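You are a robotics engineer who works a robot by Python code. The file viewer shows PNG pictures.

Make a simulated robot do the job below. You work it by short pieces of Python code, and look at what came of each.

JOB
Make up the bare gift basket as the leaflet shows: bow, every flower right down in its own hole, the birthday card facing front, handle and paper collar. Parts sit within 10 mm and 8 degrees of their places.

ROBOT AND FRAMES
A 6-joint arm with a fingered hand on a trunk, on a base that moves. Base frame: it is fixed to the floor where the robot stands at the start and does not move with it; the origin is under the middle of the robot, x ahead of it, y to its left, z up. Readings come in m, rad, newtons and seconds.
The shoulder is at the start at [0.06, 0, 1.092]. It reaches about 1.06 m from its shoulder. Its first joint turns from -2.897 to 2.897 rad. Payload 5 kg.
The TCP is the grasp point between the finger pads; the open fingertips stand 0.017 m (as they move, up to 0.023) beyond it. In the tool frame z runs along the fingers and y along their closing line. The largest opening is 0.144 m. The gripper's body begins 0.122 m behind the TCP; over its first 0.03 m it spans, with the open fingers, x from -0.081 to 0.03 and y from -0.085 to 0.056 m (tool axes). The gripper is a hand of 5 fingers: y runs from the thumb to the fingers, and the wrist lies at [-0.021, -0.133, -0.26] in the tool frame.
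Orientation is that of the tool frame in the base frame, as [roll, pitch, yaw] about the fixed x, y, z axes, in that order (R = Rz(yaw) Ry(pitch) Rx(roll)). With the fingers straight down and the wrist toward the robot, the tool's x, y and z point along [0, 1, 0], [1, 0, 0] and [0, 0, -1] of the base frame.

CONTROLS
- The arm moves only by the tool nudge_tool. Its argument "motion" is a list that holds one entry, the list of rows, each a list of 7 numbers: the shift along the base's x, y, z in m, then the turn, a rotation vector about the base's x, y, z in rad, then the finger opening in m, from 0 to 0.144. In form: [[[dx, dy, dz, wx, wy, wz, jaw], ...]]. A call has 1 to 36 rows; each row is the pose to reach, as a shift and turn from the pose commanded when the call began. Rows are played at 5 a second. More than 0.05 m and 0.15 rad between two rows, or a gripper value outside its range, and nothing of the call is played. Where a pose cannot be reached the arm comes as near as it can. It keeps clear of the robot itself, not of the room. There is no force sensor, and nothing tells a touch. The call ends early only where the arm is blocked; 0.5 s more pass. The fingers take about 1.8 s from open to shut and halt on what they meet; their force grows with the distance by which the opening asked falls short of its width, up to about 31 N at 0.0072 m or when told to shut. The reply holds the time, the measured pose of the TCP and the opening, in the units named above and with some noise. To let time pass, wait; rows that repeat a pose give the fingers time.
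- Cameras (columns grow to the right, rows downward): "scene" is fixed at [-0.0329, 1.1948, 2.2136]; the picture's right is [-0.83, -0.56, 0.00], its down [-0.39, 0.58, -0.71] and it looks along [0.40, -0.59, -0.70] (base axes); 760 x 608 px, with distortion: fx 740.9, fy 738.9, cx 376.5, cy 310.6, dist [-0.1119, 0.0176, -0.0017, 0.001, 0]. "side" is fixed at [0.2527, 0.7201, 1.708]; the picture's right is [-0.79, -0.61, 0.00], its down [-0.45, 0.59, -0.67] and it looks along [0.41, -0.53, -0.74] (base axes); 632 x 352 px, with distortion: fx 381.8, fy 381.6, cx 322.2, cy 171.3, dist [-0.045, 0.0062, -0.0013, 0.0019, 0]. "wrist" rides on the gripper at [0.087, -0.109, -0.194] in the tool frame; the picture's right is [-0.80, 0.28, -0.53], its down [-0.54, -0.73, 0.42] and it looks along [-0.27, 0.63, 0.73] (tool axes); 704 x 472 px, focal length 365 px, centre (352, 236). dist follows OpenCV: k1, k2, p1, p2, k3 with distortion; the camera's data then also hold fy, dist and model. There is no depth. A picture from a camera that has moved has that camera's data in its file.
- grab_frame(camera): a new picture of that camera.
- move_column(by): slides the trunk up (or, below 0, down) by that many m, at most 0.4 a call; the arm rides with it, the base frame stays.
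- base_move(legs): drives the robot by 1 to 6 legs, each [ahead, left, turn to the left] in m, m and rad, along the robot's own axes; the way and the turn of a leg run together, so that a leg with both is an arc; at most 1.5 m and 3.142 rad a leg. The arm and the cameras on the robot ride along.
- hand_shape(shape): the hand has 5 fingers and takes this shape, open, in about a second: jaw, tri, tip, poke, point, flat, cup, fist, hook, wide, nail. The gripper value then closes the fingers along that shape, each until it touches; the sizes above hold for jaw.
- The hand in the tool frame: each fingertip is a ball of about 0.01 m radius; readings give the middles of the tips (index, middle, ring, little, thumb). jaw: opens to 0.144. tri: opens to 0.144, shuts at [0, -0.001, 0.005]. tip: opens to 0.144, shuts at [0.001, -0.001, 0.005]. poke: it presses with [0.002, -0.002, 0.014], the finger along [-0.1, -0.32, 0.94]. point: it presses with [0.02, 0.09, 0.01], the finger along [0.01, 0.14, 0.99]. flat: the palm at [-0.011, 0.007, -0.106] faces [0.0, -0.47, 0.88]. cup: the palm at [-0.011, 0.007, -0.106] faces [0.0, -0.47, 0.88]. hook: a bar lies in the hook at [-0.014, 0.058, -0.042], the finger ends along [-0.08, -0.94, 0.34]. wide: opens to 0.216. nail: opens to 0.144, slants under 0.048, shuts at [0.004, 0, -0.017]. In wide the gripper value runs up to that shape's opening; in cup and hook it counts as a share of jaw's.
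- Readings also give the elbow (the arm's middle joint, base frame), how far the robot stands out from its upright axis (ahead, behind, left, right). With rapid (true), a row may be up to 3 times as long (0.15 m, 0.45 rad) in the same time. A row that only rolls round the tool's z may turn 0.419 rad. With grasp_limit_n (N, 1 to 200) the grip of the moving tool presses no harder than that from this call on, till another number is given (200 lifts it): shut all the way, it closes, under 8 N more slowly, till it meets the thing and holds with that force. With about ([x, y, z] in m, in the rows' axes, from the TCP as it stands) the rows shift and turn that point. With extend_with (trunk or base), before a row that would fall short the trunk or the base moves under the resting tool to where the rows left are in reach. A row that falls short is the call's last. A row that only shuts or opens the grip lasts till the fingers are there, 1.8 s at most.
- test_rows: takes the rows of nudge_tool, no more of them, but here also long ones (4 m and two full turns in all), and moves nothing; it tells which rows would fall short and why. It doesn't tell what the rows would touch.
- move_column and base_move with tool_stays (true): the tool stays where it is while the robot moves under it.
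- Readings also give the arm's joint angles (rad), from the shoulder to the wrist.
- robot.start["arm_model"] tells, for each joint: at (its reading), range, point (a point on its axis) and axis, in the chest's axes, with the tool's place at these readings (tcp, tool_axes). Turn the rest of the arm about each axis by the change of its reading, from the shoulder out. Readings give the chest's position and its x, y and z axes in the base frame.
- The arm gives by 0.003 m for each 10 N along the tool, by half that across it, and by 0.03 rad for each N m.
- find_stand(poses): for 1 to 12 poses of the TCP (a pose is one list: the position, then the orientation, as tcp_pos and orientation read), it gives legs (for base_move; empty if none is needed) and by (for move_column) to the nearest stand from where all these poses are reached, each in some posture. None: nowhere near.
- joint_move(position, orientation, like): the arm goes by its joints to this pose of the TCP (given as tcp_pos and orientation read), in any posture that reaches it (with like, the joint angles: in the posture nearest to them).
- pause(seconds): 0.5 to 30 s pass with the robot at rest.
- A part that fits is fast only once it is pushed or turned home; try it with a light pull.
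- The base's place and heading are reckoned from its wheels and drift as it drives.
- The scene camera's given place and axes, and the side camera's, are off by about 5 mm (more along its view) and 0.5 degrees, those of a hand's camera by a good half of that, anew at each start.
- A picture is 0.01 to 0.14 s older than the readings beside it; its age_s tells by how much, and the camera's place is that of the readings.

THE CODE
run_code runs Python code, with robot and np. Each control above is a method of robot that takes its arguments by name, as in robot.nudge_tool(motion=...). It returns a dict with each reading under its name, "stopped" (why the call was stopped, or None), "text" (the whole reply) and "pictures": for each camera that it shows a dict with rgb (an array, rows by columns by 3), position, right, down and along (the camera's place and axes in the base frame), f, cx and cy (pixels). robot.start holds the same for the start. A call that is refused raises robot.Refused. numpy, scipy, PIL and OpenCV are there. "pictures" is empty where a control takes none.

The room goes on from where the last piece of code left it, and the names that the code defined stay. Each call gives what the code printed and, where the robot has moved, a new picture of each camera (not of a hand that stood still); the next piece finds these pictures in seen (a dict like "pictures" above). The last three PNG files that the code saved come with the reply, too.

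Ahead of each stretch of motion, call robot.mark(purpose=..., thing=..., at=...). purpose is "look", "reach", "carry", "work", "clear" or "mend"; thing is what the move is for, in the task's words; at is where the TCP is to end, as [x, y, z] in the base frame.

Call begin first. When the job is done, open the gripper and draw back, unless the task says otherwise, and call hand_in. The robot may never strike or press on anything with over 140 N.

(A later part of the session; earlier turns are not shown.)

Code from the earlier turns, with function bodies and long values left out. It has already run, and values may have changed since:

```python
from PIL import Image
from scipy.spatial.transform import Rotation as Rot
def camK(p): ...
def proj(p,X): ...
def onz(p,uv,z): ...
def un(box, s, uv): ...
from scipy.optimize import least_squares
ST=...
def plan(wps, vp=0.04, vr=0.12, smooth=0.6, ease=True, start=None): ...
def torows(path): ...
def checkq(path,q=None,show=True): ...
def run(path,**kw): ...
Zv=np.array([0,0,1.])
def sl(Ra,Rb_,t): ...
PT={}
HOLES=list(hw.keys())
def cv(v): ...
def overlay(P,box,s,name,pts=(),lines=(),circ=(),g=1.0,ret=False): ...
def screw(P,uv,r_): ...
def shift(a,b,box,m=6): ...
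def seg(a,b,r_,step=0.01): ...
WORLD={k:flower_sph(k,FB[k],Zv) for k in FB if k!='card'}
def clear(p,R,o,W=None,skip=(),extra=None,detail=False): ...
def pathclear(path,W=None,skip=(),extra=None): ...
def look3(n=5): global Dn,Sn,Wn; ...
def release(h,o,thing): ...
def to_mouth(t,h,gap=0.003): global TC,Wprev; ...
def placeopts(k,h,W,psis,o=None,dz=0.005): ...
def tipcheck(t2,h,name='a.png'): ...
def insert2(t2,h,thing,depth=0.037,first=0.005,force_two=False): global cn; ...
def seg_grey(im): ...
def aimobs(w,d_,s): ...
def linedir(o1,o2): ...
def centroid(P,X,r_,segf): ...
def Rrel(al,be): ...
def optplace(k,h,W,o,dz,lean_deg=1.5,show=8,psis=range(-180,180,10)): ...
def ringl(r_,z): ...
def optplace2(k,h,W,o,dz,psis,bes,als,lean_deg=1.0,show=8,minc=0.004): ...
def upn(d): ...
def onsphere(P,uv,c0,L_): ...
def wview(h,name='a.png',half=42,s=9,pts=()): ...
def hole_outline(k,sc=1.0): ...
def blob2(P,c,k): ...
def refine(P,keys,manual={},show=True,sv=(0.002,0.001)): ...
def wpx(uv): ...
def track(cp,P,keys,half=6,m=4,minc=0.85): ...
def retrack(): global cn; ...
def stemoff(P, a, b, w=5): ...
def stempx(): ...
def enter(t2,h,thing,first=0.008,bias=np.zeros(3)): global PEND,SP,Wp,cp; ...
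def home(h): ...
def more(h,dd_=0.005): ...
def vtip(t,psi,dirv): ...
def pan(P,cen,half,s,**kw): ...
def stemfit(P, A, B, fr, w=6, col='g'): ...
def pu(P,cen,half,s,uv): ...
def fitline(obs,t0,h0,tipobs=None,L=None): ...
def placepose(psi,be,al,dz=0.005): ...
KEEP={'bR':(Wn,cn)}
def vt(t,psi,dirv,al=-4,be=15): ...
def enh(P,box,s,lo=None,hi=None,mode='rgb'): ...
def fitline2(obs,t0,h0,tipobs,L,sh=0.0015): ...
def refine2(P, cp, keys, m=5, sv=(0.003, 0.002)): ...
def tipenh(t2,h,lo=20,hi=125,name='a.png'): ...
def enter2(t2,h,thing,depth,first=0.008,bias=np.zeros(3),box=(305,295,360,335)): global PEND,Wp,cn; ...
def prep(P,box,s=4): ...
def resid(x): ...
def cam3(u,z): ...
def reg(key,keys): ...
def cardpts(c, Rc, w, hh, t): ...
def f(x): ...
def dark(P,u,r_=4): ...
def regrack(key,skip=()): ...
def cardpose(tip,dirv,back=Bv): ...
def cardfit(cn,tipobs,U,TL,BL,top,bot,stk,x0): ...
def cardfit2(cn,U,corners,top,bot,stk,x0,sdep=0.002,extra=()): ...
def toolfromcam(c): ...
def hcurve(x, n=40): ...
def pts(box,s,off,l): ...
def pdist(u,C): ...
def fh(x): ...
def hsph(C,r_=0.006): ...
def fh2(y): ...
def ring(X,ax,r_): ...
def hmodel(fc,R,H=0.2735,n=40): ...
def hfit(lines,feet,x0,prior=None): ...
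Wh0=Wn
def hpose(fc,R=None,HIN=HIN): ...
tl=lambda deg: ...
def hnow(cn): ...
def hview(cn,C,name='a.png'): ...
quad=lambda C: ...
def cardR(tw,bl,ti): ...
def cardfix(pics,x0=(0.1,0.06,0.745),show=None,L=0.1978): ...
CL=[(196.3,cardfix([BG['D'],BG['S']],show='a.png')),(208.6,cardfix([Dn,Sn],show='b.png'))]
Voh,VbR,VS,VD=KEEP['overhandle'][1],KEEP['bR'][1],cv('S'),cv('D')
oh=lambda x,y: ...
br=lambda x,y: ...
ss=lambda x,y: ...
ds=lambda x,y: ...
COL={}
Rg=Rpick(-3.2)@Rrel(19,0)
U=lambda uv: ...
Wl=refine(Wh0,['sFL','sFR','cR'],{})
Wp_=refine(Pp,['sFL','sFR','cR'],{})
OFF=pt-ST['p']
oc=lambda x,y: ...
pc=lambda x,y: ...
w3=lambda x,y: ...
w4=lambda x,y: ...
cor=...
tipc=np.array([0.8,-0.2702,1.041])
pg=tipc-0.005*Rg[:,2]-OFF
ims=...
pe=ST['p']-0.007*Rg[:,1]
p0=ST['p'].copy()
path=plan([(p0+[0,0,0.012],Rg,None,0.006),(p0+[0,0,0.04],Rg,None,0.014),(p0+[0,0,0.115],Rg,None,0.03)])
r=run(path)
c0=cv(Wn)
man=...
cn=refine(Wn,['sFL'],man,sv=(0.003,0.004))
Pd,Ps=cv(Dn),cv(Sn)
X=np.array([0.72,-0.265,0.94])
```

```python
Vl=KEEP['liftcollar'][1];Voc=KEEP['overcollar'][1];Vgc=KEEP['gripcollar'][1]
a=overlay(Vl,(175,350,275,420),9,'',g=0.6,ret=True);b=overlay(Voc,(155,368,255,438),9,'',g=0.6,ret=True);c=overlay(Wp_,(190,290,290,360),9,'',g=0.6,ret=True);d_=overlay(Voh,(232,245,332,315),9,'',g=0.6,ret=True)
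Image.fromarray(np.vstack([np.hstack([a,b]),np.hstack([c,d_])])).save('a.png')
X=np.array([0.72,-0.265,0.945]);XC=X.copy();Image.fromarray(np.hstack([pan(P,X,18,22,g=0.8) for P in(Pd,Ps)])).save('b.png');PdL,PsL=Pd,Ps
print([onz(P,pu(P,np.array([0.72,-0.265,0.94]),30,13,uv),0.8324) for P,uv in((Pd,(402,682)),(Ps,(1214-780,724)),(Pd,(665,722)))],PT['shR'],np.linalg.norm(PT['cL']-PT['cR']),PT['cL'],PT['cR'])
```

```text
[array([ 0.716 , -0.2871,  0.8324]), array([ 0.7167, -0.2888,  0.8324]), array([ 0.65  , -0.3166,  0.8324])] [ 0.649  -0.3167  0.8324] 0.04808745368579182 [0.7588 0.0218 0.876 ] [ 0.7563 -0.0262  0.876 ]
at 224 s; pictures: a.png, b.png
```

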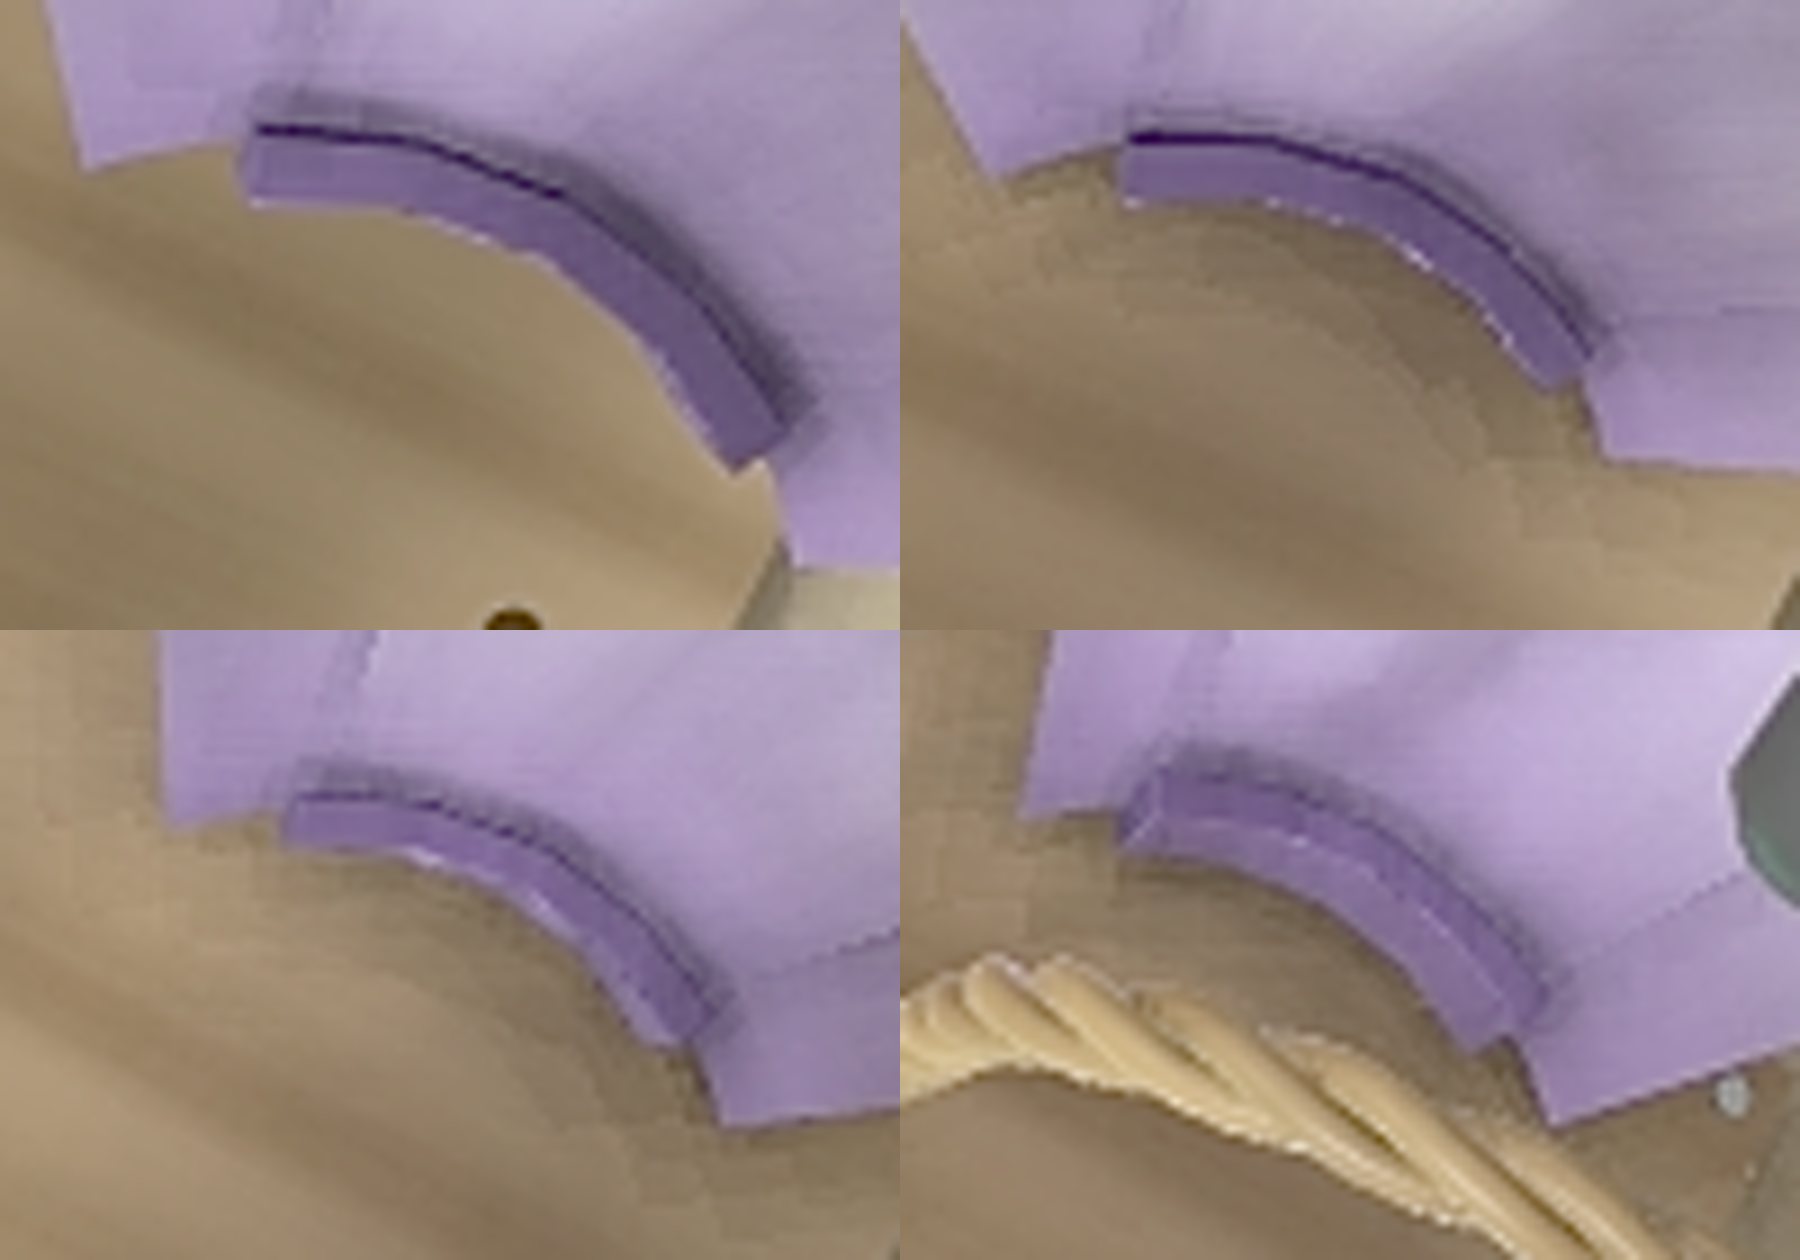

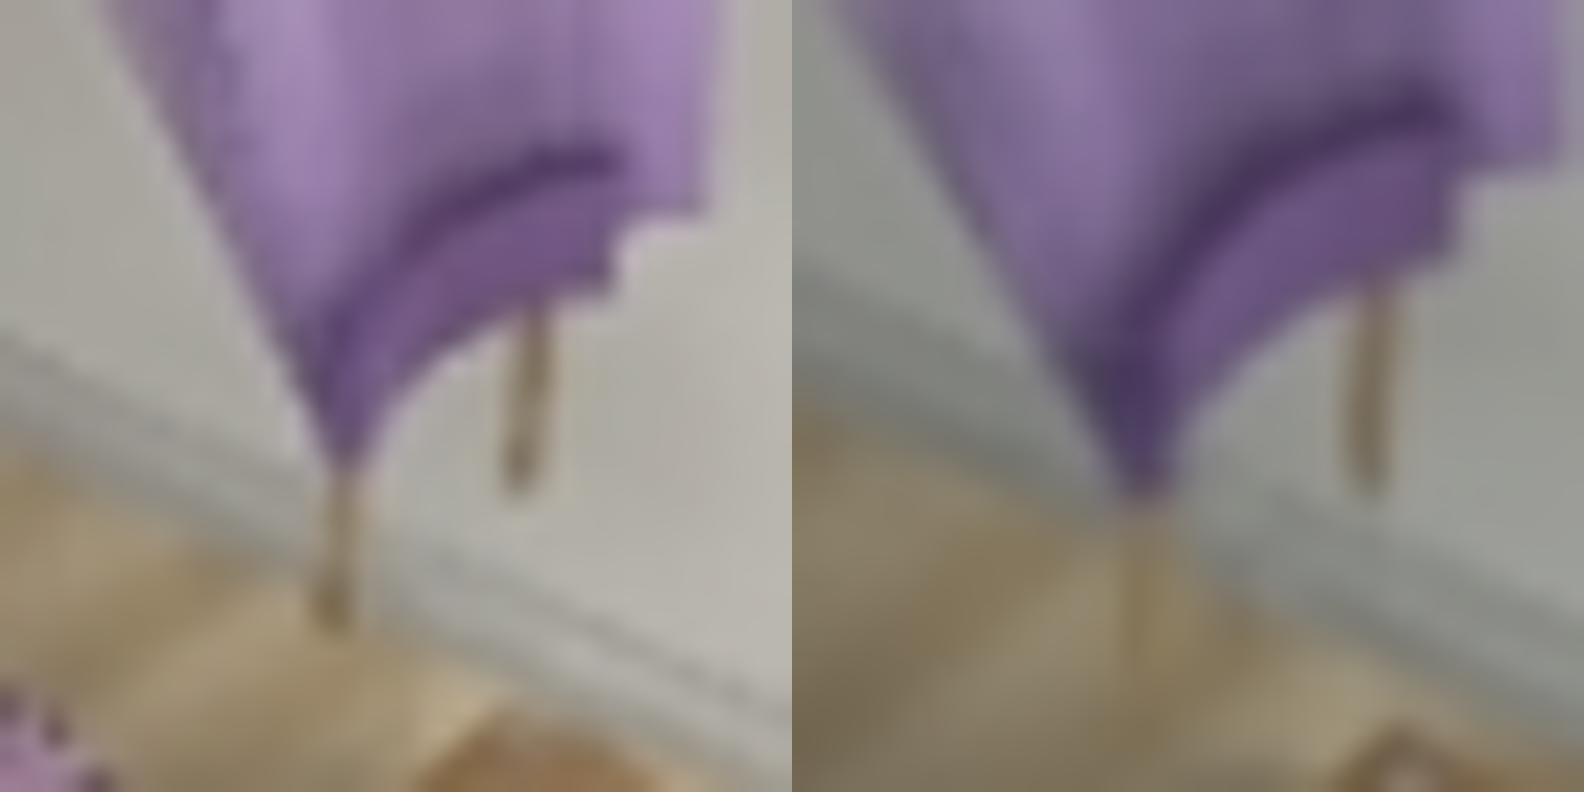

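```python
z9=lambda P,box,ox,oy:(lambda x,y:(P,np.array(un(box,9,(x-ox,y-oy)))))
l9,c9,p9,h9=z9(Vl,(175,350),0,0),z9(Voc,(155,368),900,0),z9(Wp_,(190,290),0,630),z9(Voh,(232,245),900,630)
l3=lambda x,y:(Vl,np.array(un((60,200),3,(x,y))));dL=lambda x,y:(PdL,pu(PdL,XC,18,22,(x,y)));sL=lambda x,y:(PsL,pu(PsL,XC,18,22,(x-792,y)))
oc=lambda x,y:(Voc,un((130,280),5,(x,y)))
O=[]
def add(st,sg,**kw):
    for k,(P,u) in kw.items():O.append((st,k,P,np.array(u),sg))
add('B',0.3,PL=l9(87,172),TBL=l9(258,135),TFL=l9(252,207),TFR=l9(737,472),TBR=l9(788,432),PR=l9(795,567))
add('B',0.7,Lo=l3(323,287),L0=l3(433,118),L1=l3(508,96),Li1=l3(745,162),Li2=l3(773,195),CL2=l3(595,240),Cn=l3(712,314),Rc=l3(1029,668))
add('B',0.3,tipR=dL(520,482),tipL=dL(330,620));add('B',0.3,tipR=sL(1366,484));add('B',0.7,tipL=sL(1140,670));add('B',0.4,PR=dL(706,215),BFR=dL(612,294));add('B',0.4,PR=sL(1556,172),BFR=sL(1450,258))
add('A',0.4,PL=c9(997,180),TBL=c9(1130,143),TFL=c9(1124,207),TFR=c9(1550,393),TBR=c9(1594,362),PR=c9(1608,460))
add('A',0.5,PL=p9(170,830),TBL=p9(298,800),TFL=p9(290,848),TFR=p9(672,1043),TBR=p9(717,1015),PR=p9(724,1127))
add('A',0.4,PL=h9(1023,817),TBL=h9(1162,768),TFL=h9(1158,820),BFL=h9(1120,855),TFR=h9(1508,1022),TBR=h9(1550,995),BFR=h9(1478,1053),PR=h9(1555,1128))
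add('A',1.0,TFL=w3(192,428),TBL=w3(140,418),BFL=w3(222,483),TFR=w3(432,175),TBR=w3(408,157),BFR=w3(458,250),PL=w3(176,543),PR=w3(526,190))
add('A',1.0,TFL=w4(737,405),TBL=w4(682,400),BFL=w4(783,480),TFR=w4(1040,133),TBR=w4(1012,110),BFR=w4(1062,213),PL=w4(725,548),PR=w4(1141,152))
FREE=['Lo','L0','L1','Li1','Li2','CL2','Cn','Rc']
for k in FREE:
    for P,u in cor[k]:O.append(('A',k,P,np.array(u),0.9))
PEGL=[('B',1,*dL(343,490)),('B',-1,*dL(531,320)),('B',-1,*sL(1374,300)),('B',1,*sL(1145,540))]
def cmodel(x):
    xf_,yf,xb,yb,zt,zb,xp,yp,zp=x[:9];M={'tipL':[0,0.024,0],'tipR':[0,-0.024,0]}
    for s,n in((1,'L'),(-1,'R')):M['TF'+n]=[xf_,s*yf,zt];M['TB'+n]=[xb,s*yb,zt];M['BF'+n]=[xf_,s*yf,zb];M['P'+n]=[xp,s*yp,zp]
    for i,k in enumerate(FREE):M[k]=x[21+3*i:24+3*i]
    return {k:np.array(v,float) for k,v in M.items()}
def fB(x):
    M=cmodel(x);T={'A':(x[9:12],Rot.from_rotvec(x[12:15]).as_matrix()),'B':(x[15:18],Rot.from_rotvec(x[18:21]).as_matrix())};r=[]
    for st,k,P,u,sg in O:r+=list((proj(P,T[st][0]+T[st][1]@M[k])[0]-u)/sg)
    for st,s,P,u in PEGL:
        a,b=[proj(P,T[st][0]+T[st][1]@np.array([0,s*0.024,z]))[0] for z in(0,0.04)];e=(b-a)/np.linalg.norm(b-a);r.append((u-a)@[-e[1],e[0]]/0.25)
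    m=T['A'][0]+T['A'][1]@np.array([0,-0.024,0.029]);r+=list((m[:2]-[0.7168,-0.288])/0.0015);r.append((x[11]-0.8040)/0.001)
    # the pegs lie on the band's middle arc (centre on the symmetry line, ends radial)
    xm,ym=(x[0]+x[2])/2,(x[1]+x[3])/2;Rr_=0.062;r.append((xm+np.sqrt(Rr_**2-0.024**2)-np.sqrt(Rr_**2-ym**2))/0.001)
    return np.array(r)
o0=np.array([0.7175,-0.2645,0.804]);x0=np.r_[-0.007,0.031,-0.001,0.034,0.058,0.04,-0.013,0.046,0.044,o0,0,0.03,-0.05,o0+[0,0,0.115],0,0,-0.09,np.concatenate([COL[k]-o0 for k in FREE])]
rr=least_squares(fB,x0,x_scale=0.001,loss='soft_l1');x=rr.x;sd=np.sqrt(np.diag(np.linalg.inv(rr.jac.T@rr.jac)))
print([(o[0],o[1],round(float(np.abs(e).max()),1)) for o,e in zip(O,rr.fun[:2*len(O)].reshape(-1,2)) if np.abs(e).max()>1.8],np.round(rr.fun[2*len(O):],1))
print('shape',x[:9]);print('stand',x[9:12],np.degrees(x[12:15]),sd[9:12]*1000,np.degrees(sd[12:15]));print('lifted',x[15:18],np.degrees(x[18:21]),sd[15:18]*1000,np.degrees(sd[18:21]));CM=cmodel(x);xB=x.copy()
```

```text
[('B', 'PR', 1.9), ('A', 'PL', 2.2), ('A', 'TFR', 3.6), ('A', 'TBR', 2.0), ('A', 'BFR', 2.3), ('A', 'TFL', 1.9), ('A', 'TBR', 2.1), ('A', 'Lo', 3.0), ('A', 'Rc', 2.6)] [-0.3 -1.4  0.2 -0.1  0.2 -0.7  0.1 -0.4]
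shape [-0.008   0.0312 -0.0018  0.0342  0.0585  0.0357 -0.0143  0.0464  0.0446]
stand [ 0.7178 -0.2653  0.8041] [-0.238   1.1007 -2.9416] [0.6348 0.4671 0.7632] [0.4833 0.912  0.1836]
lifted [ 0.7124 -0.2666  0.922 ] [-1.6985  1.461  -6.1018] [0.5228 0.5161 0.7971] [0.4716 0.8988 0.1805]
at 224 s; pictures: none, as the robot has not moved
```

```python
oB=xB[15:18].copy();RB=Rot.from_rotvec(xB[18:21]).as_matrix()
# take the pegs' axis as 0.4 degree more upright than the fit, keeping the tips where they are seen
Radj=Rot.from_rotvec([0,np.radians(0.4),0]).as_matrix();RB=RB@Radj;CM={k:Radj.T@v for k,v in CM.items()}
RA=Rot.from_rotvec(xB[12:15]).as_matrix()@Radj
for k in('Cp','Lp','CR2','CL1'):CM[k]=RA.T@(COL[k]-xB[9:12])
pt,Rt_=toolfromcam(cn);print('seen-cmd',(pt-ST['p'])*1000,np.degrees(Rot.from_matrix(Rt_@ST['R'].T).as_rotvec()))
CIN=dict(p=ST['R'].T@(oB-ST['p']),R=ST['R'].T@RB);K,dd,R,c=camK(cn);CCAM=dict(p=R@(oB-c),R=R@RB);Wc0=Wn
lc=PT['cL']-PT['cR'];lc[2]=0;lc/=np.linalg.norm(lc);RC=np.c_[np.cross(lc,Zv),lc,Zv];cc_=(PT['cL']+PT['cR'])/2
m=lambda v:v*np.array([1,-1,1]);S_=seg(CM['tipL'],CM['tipL']+[0,0,0.05],0.0025,0.005)+seg(CM['tipR'],CM['tipR']+[0,0,0.05],0.0025,0.005)
for b,t in(('PL','Lo'),('PL','L0'),('TBL','L1'),('TBL','Li1'),('TBL','Cn'),('TBL','CL2')):S_+=seg(CM[b],CM[t],0.002,0.008)+seg(m(CM[b]),m(CM[t]),0.002,0.008)
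S_+=seg(CM['PR'],CM['Rc'],0.002,0.008)+seg(np.array([0.006,0,0.05]),CM['Cp'],0.002,0.008)+seg(CM['BFL'],CM['TFL'],0.002,0.008)+seg(CM['BFR'],CM['TFR'],0.002,0.008)
ex=np.array([[*(CIN['p']+CIN['R']@np.array(s[:3])),s[3]] for s in S_]);WORLD.pop('collar',None)
cpose=lambda o,R=None:hpose(o,RC if R is None else R,CIN)
wps=[(*cpose([0.752,-0.205,0.926],sl(RB,RC,0.6)),None,0.03),(*cpose([0.774,-0.125,0.926]),None,0.035),(*cpose([0.772,-0.04,0.924]),None,0.03),(*cpose(cc_+[0.001,0,0.04]),None,0.015),(*cpose(cc_+[0,0,0.016]),None,0.012)]
path=plan(wps);Q=checkq(path);o=pathclear(path,extra=ex);print([(a_[0],a_[2]) for a_ in o]);print(np.round([p+R@CIN['p'] for p,R,o_ in path],3))
print(clear(*cpose(cc_-[0,0,0.035]),0.005,extra=ex,skip=('rim',)),clear(*cpose(cc_-[0,0,0.035]),0.005,extra=ex))
tr=robot.test_rows(motion=[torows(path)])['text'];print(tr[:100])
```

```text
seen-cmd [ 3.1981 -1.0814 -0.4985] [-0.0242 -0.1858 -0.2785]
n 14 maxerr 0.0000 maxstep 0.05 min|q5| 1.26 end [ 0.06  0.52  0.    1.21 -0.29  1.26 -0.42]
min clearance (0.005, 'held', 'in_handle') row 10 of 14
[(0.092, 'in_pR'), (0.079, 'in_pR'), (0.067, 'in_pR'), (0.057, 'in_pR'), (0.039, 'in_handle'), (0.023, 'in_handle'), (0.027, 'in_handle'), (0.026, 'rim'), (0.021, 'in_handle'), (0.012, 'in_handle'), (0.005, 'in_handle'), (0.005, 'in_handle'), (0.005, 'in_handle'), (0.005, 'in_handle')]
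[[ 0.719 -0.256  0.923]
 [ 0.733 -0.234  0.924]
 [ 0.749 -0.207  0.925]
 [ 0.76  -0.175  0.926]
 [ 0.769 -0.142  0.926]
 [ 0.773 -0.111  0.926]
 [ 0.773 -0.081  0.925]
 [ 0.772 -0.053  0.924]
 [ 0.769 -0.033  0.922]
 [ 0.764 -0.019  0.919]
 [ 0.76  -0.007  0.915]
 [ 0.758 -0.003  0.906]
 [ 0.758 -0.002  0.897]
 [ 0.758 -0.002  0.892]]
(0.006, 'held', 'in_handle') (0.006, 'held', 'rim')
every row is in reach
fingertips at the last pose, as now bent (base frame): [[0.837, 0.004, 1.128],
at 224 s; pictures: scene, wrist, side
```

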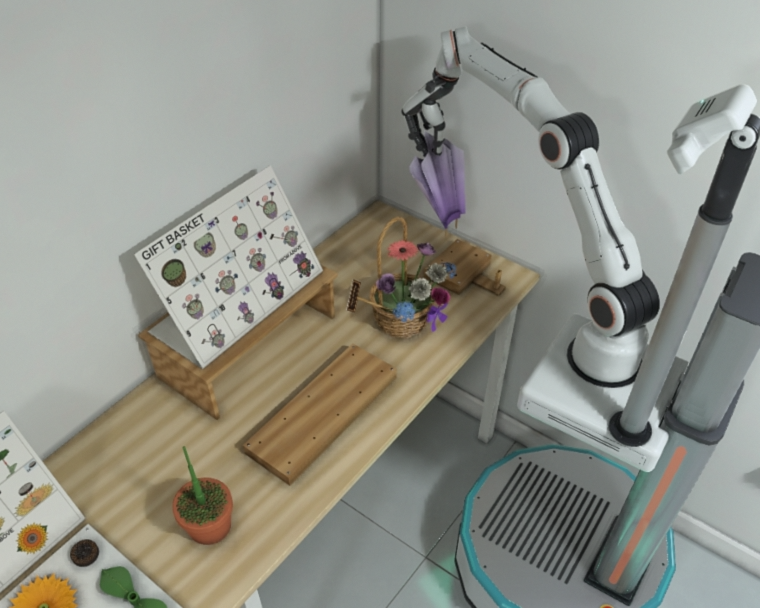

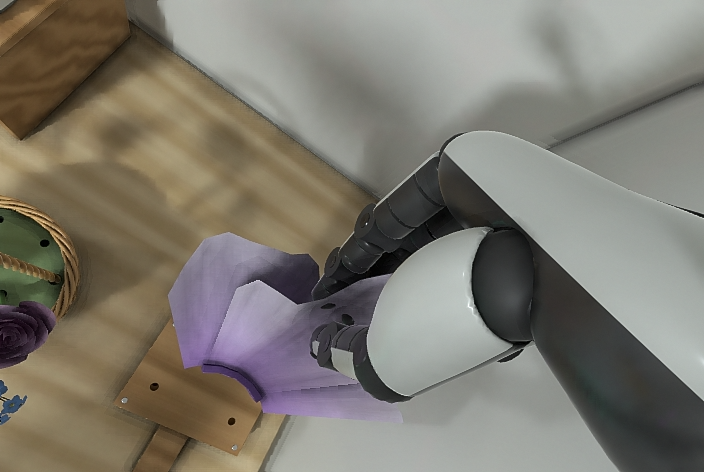

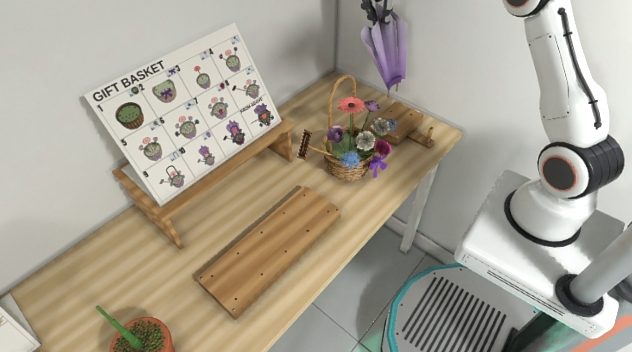

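```python
robot.mark(purpose='carry',thing='paper collar',at=list(map(float,path[-1][0])))
r=run(path);print(r['fingertips']);look3(10);c0=cv(Wn);Pd,Ps=cv(Dn),cv(Sn);print(shift(Wc0,Wn,(198,358,266,404)))
overlay(c0,(60,220,420,472),4,'a.png',pts=[PT[k] for k in HOLES+['rk_red','rk_p2','rsBR','rsFR','shL','sFL']],g=0.7)
X=cc_+[0,0,0.03];Image.fromarray(np.hstack([pan(P,X,24,16,g=0.7) for P in(Pd,Ps)])).save('b.png')
```

```text
t 228.0 stop None tcp [ 0.8302 -0.008   1.1348] err mm [ 1.1 -1.  -1.3] rot deg [ 0.04 -0.21 -0.1 ] open 0.0033 q [ 0.06  0.51  0.    1.22 -0.29  1.25 -0.42]
[[0.0136, 0.009, 0.0061], [-0.0122, 0.0069, 0.0056], [-0.0362, -0.0059, -0.0929], [-0.053, -0.0078, -0.0999], [0.0006, -0.0195, 0.0041]]
(array([-1.75 ,  1.625]), 0.64)
at 228 s; pictures: scene, wrist, side, a.png, b.png
```

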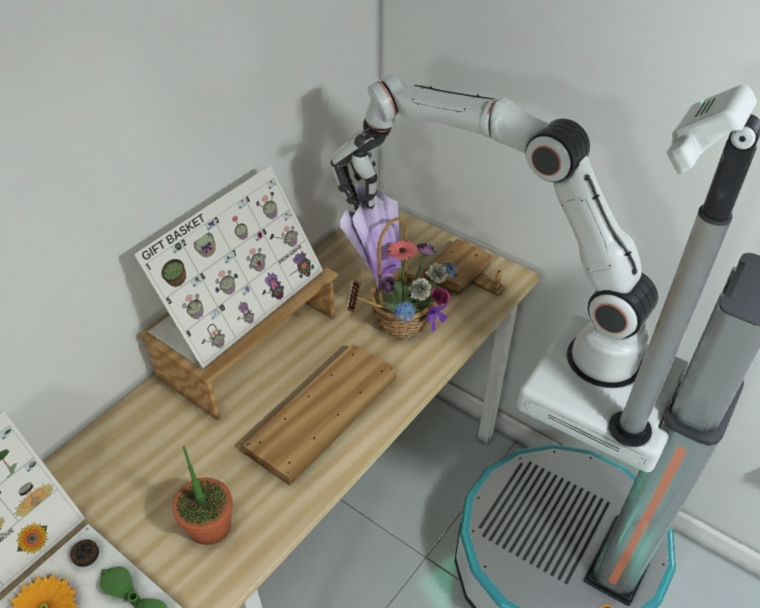

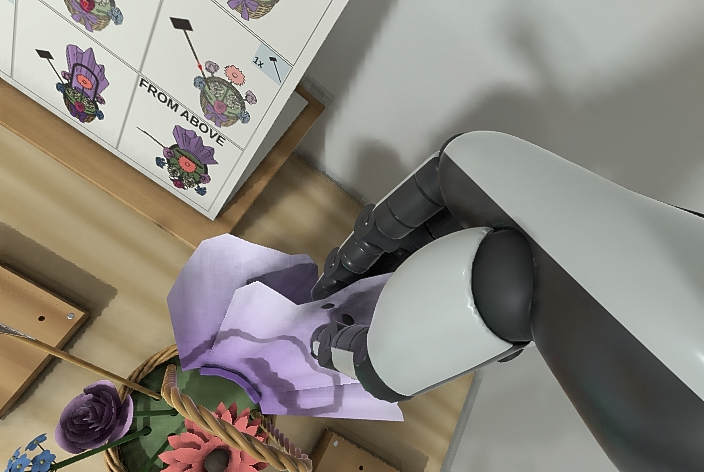

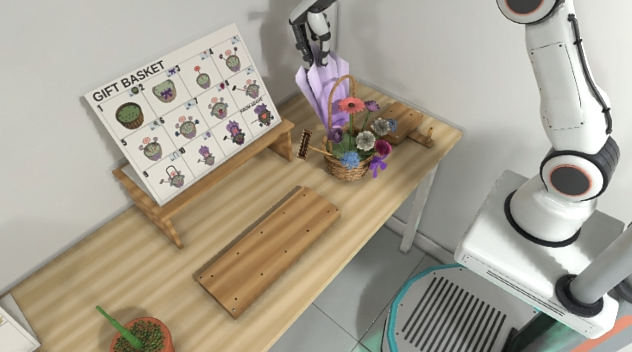

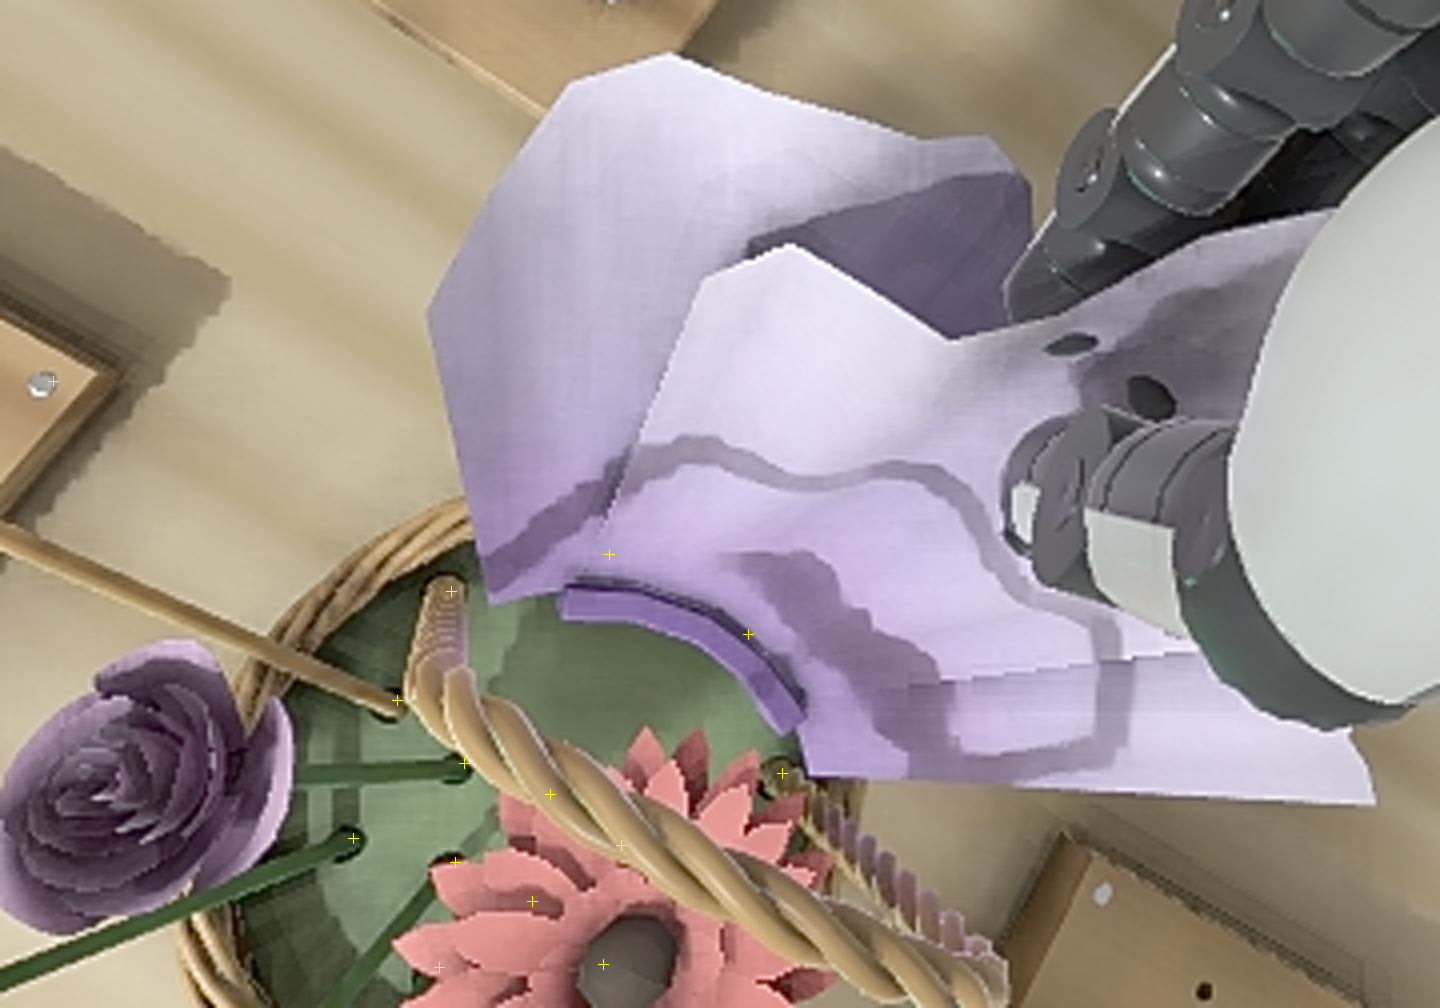

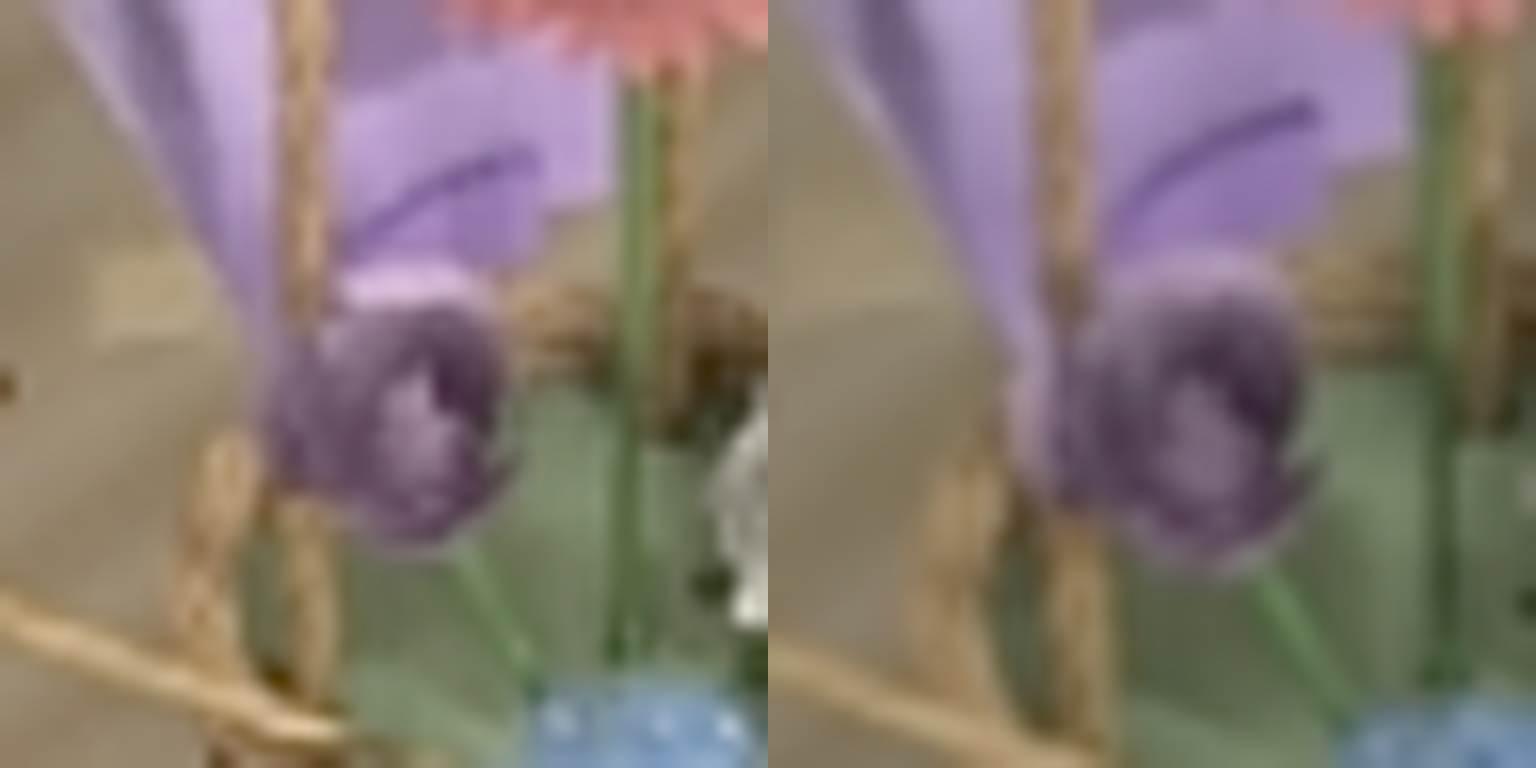

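```python
sb=[]
for P,c,u in((KEEP['precollar'][0],Wp_,un((130,130),4,(273,621))),(KEEP['overhandle'][0],Voh,un((120,130),3,(337,337))),(Wh0,Wl,un((180,240),5,(174,142)))):sb.append(onz(c,screw(P,np.array(u),4),0.8333))
print(sb);PT['sBL']=np.mean(sb,0)
overlay(c0,(130,350,290,450),11,'a.png',g=0.55,lines=[ring(PT[k],Zv,0.0055 if k[0]=='h' else 0.0043) for k in('hL','hR','card','pL','bL','gL')])
overlay(c0,(130,350,290,450),11,'b.png',g=0.55)
print(screw(Wn,np.array(un((60,220),4,(41,383))),4),screw(Wn,np.array(un((60,220),4,(1102,893))),4),dark(Wn,[41,319],5),proj(c0,PT['rk_p2']),proj(c0,PT['rsBR']),proj(c0,PT['sBL']))
```

```text
[array([ 0.7322, -0.19  ,  0.8333]), array([ 0.7324, -0.1893,  0.8333]), array([ 0.7319, -0.1899,  0.8333])]
[ 70.1275 315.7111] [335.1138 442.969 ] [ 41.0536 318.0309] [[ 44.1254 318.0718]] [[ 72.7807 314.8936]] [[335.9174 441.8824]]
at 228 s; pictures: a.png, b.png
```

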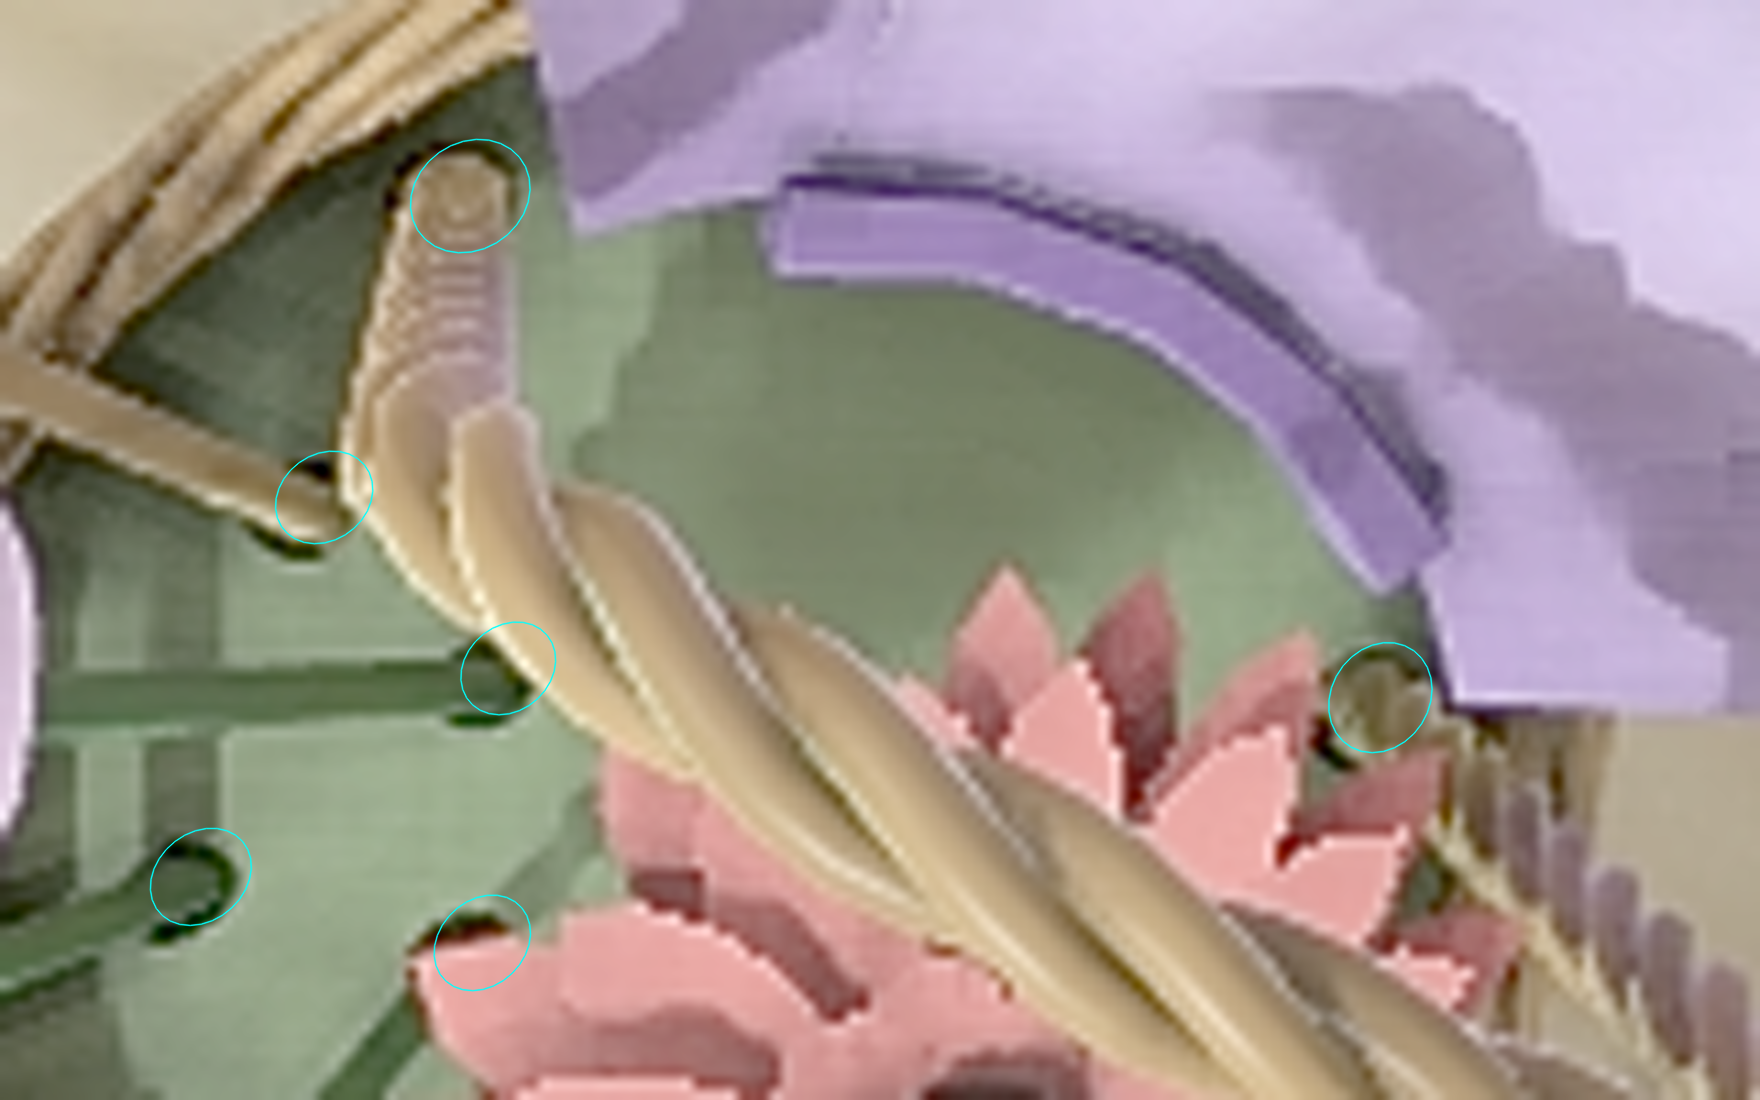

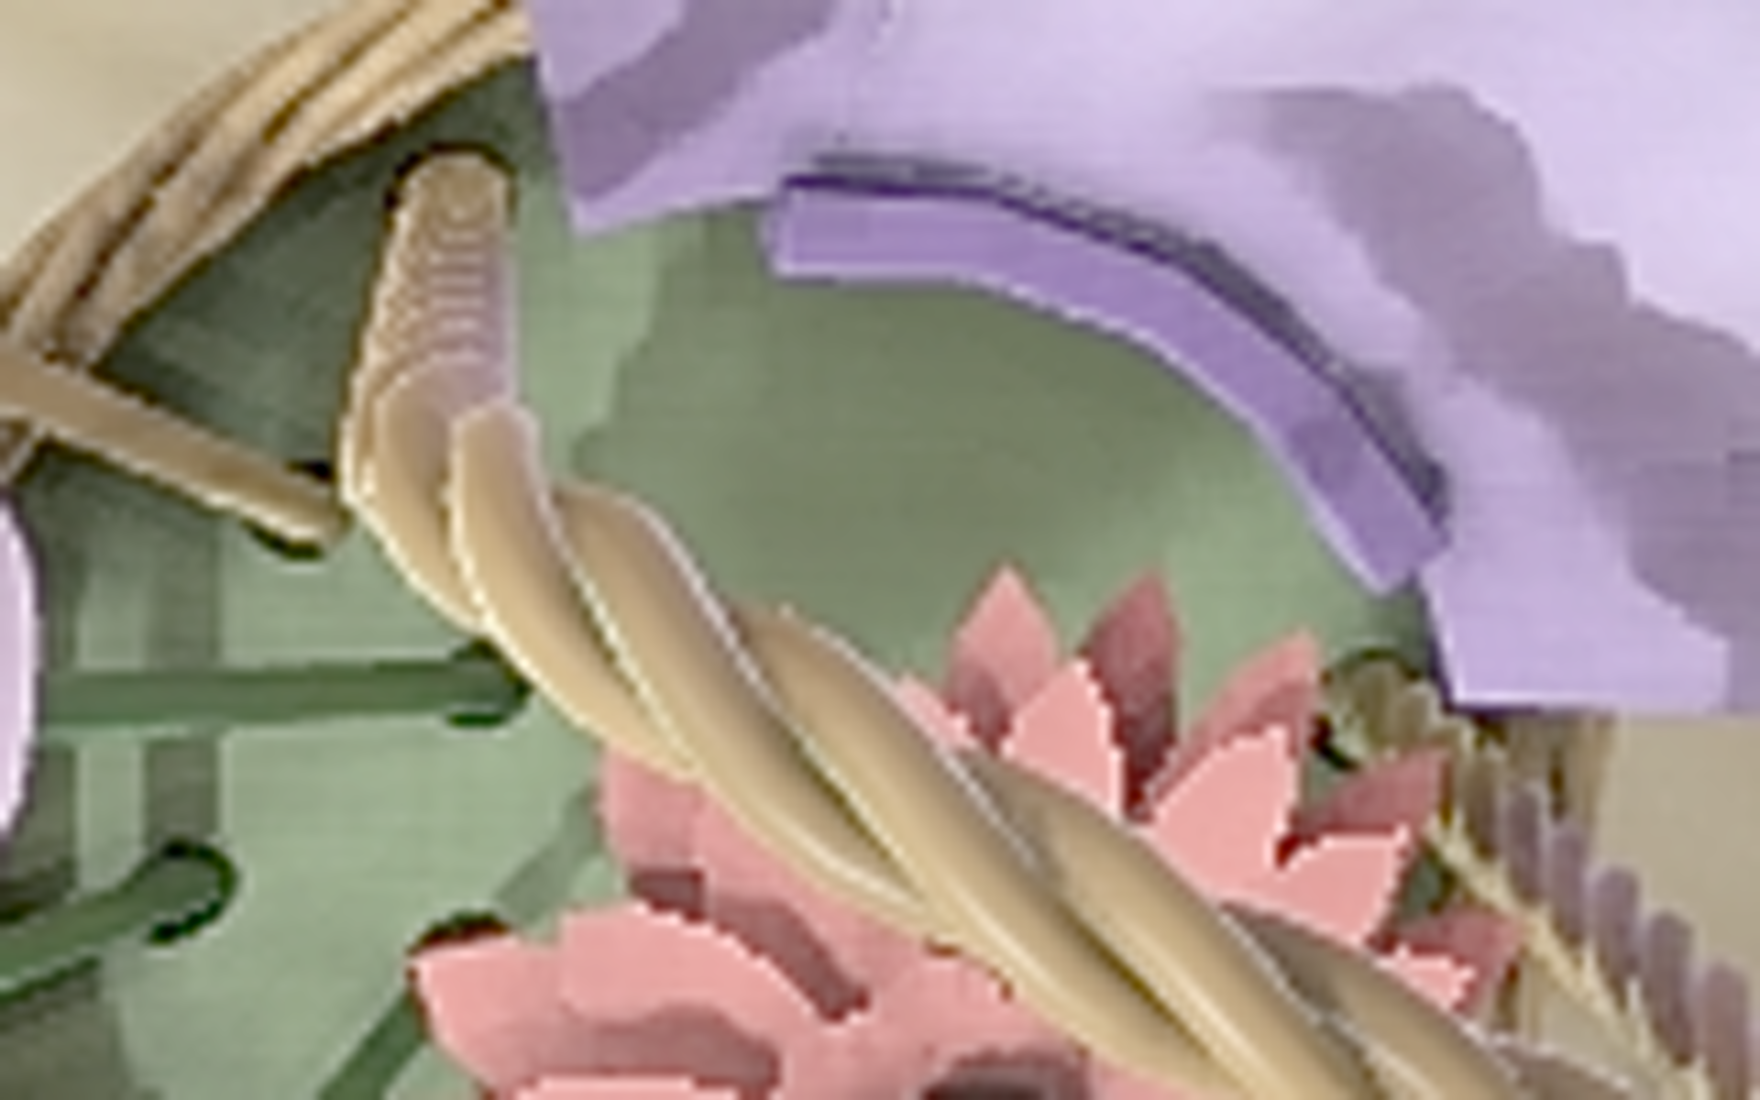

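```python
U=lambda x,y:np.array(un((130,350),11,(x,y)));U4=lambda x,y:np.array(un((60,220),4,(x,y)))
man={'hL':U(452,203),'card':U(304,510),'pL':U(484,682),'bL':U(182,892),'gL':U(460,960),'hR':U(1368,710),'rk_p2':np.array([41.05,318.03]),'rsBR':np.array([70.13,315.71]),'sBL':np.array([335.11,442.97])}
cn=refine(Wn,[],man,sv=(0.003,0.004))
RES={k:u-proj(P,oB+RB@CM[k])[0] for st,k,P,u,sg in O if st=='B' and P is Vl}
def cfit(cn,obs,o0,R0):
    def f(x):
        R=Rot.from_rotvec(x[3:]).as_matrix()@R0;return np.concatenate([(proj(cn,o0+x[:3]+R@CM[k])[0]+RES[k]-u)/(0.3 if k[0] in'PT' else 0.5) for k,u in obs.items()]+[[((o0+x[:3]+R@[0.08,0,0.237])-(o0+R0@[0.08,0,0.237]))[2]/0.001]])
    rr=least_squares(f,np.zeros(6),x_scale=0.001,loss='soft_l1');x=rr.x;print(np.round(rr.fun,1),np.round(x*1000,1),np.round(np.sqrt(np.diag(np.linalg.inv(rr.jac.T@rr.jac)))*1000,1));return o0+x[:3],Rot.from_rotvec(x[3:]).as_matrix()@R0
def cnow(cn):
    K,dd,R,c=camK(cn);return c+R.T@CCAM['p'],R.T@CCAM['R']
def crep(o,R):print('L off',np.round((o+R@CM['tipL']-PT['cL'])*1000,1),'R off',np.round((o+R@CM['tipR']-PT['cR'])*1000,1),'rot',np.round(np.degrees(Rot.from_matrix(R@RC.T).as_rotvec()),2))
crep(*cnow(cn))
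obs=dict(PL=U(578,238),TBL=U(785,186),TFL=U(778,277),TFR=U(1383,597),TBR=U(1447,545),PR=U(1458,707),Lo=U4(427,315),L0=U4(568,88),L1=U4(670,52),Li1=U4(990,137),Li2=U4(1028,183),CL2=U4(790,244),Cn=U4(950,340),Rc=U4(1377,804))
o1,R1=cfit(cn,obs,*cnow(cn));crep(o1,R1)
X=cc_+[0,0,0.06];Image.fromarray(np.hstack([pan(P,X,24,16,g=0.7,pts=[o1+R1@CM[k] for k in('PR','BFR','TFR','TBR','PL','tipL','tipR')]) for P in(Pd,Ps)])).save('b.png')
```

```text
refine [ 0.2 -2.6  1.2 -0.8 -0.2  2.6] {'hL': 0.2, 'card': 0.1, 'pL': 0.4, 'bL': 0.4, 'gL': 0.1, 'hR': 0.0, 'rk_p2': 0.5, 'rsBR': 0.4, 'sBL': 0.1}
L off [-1.7 -0.  14.2] R off [-1.6  0.1 14.2] rot [-0.08  0.02  0.18]
[-0.6  0.5  0.9  1.3  1.1  0.6  0.5 -1.4 -0.2 -0.9 -0.5  0.  -2.  -0.8  0.7 -2.1  0.3  0.5 -0.4  0.  -0.8 -1.2  0.2  0.3  0.5  0.8 -1.2  0.5  0.5] [-2.5  1.3  1.4  9.7  9.9 15.9] [0.2 0.3 0.6 1.6 1.5 2.1]
L off [-4.6  1.3 15.7] R off [-3.7  1.3 15.3] rot [0.47 0.58 1.09]
at 228 s; pictures: b.png
```

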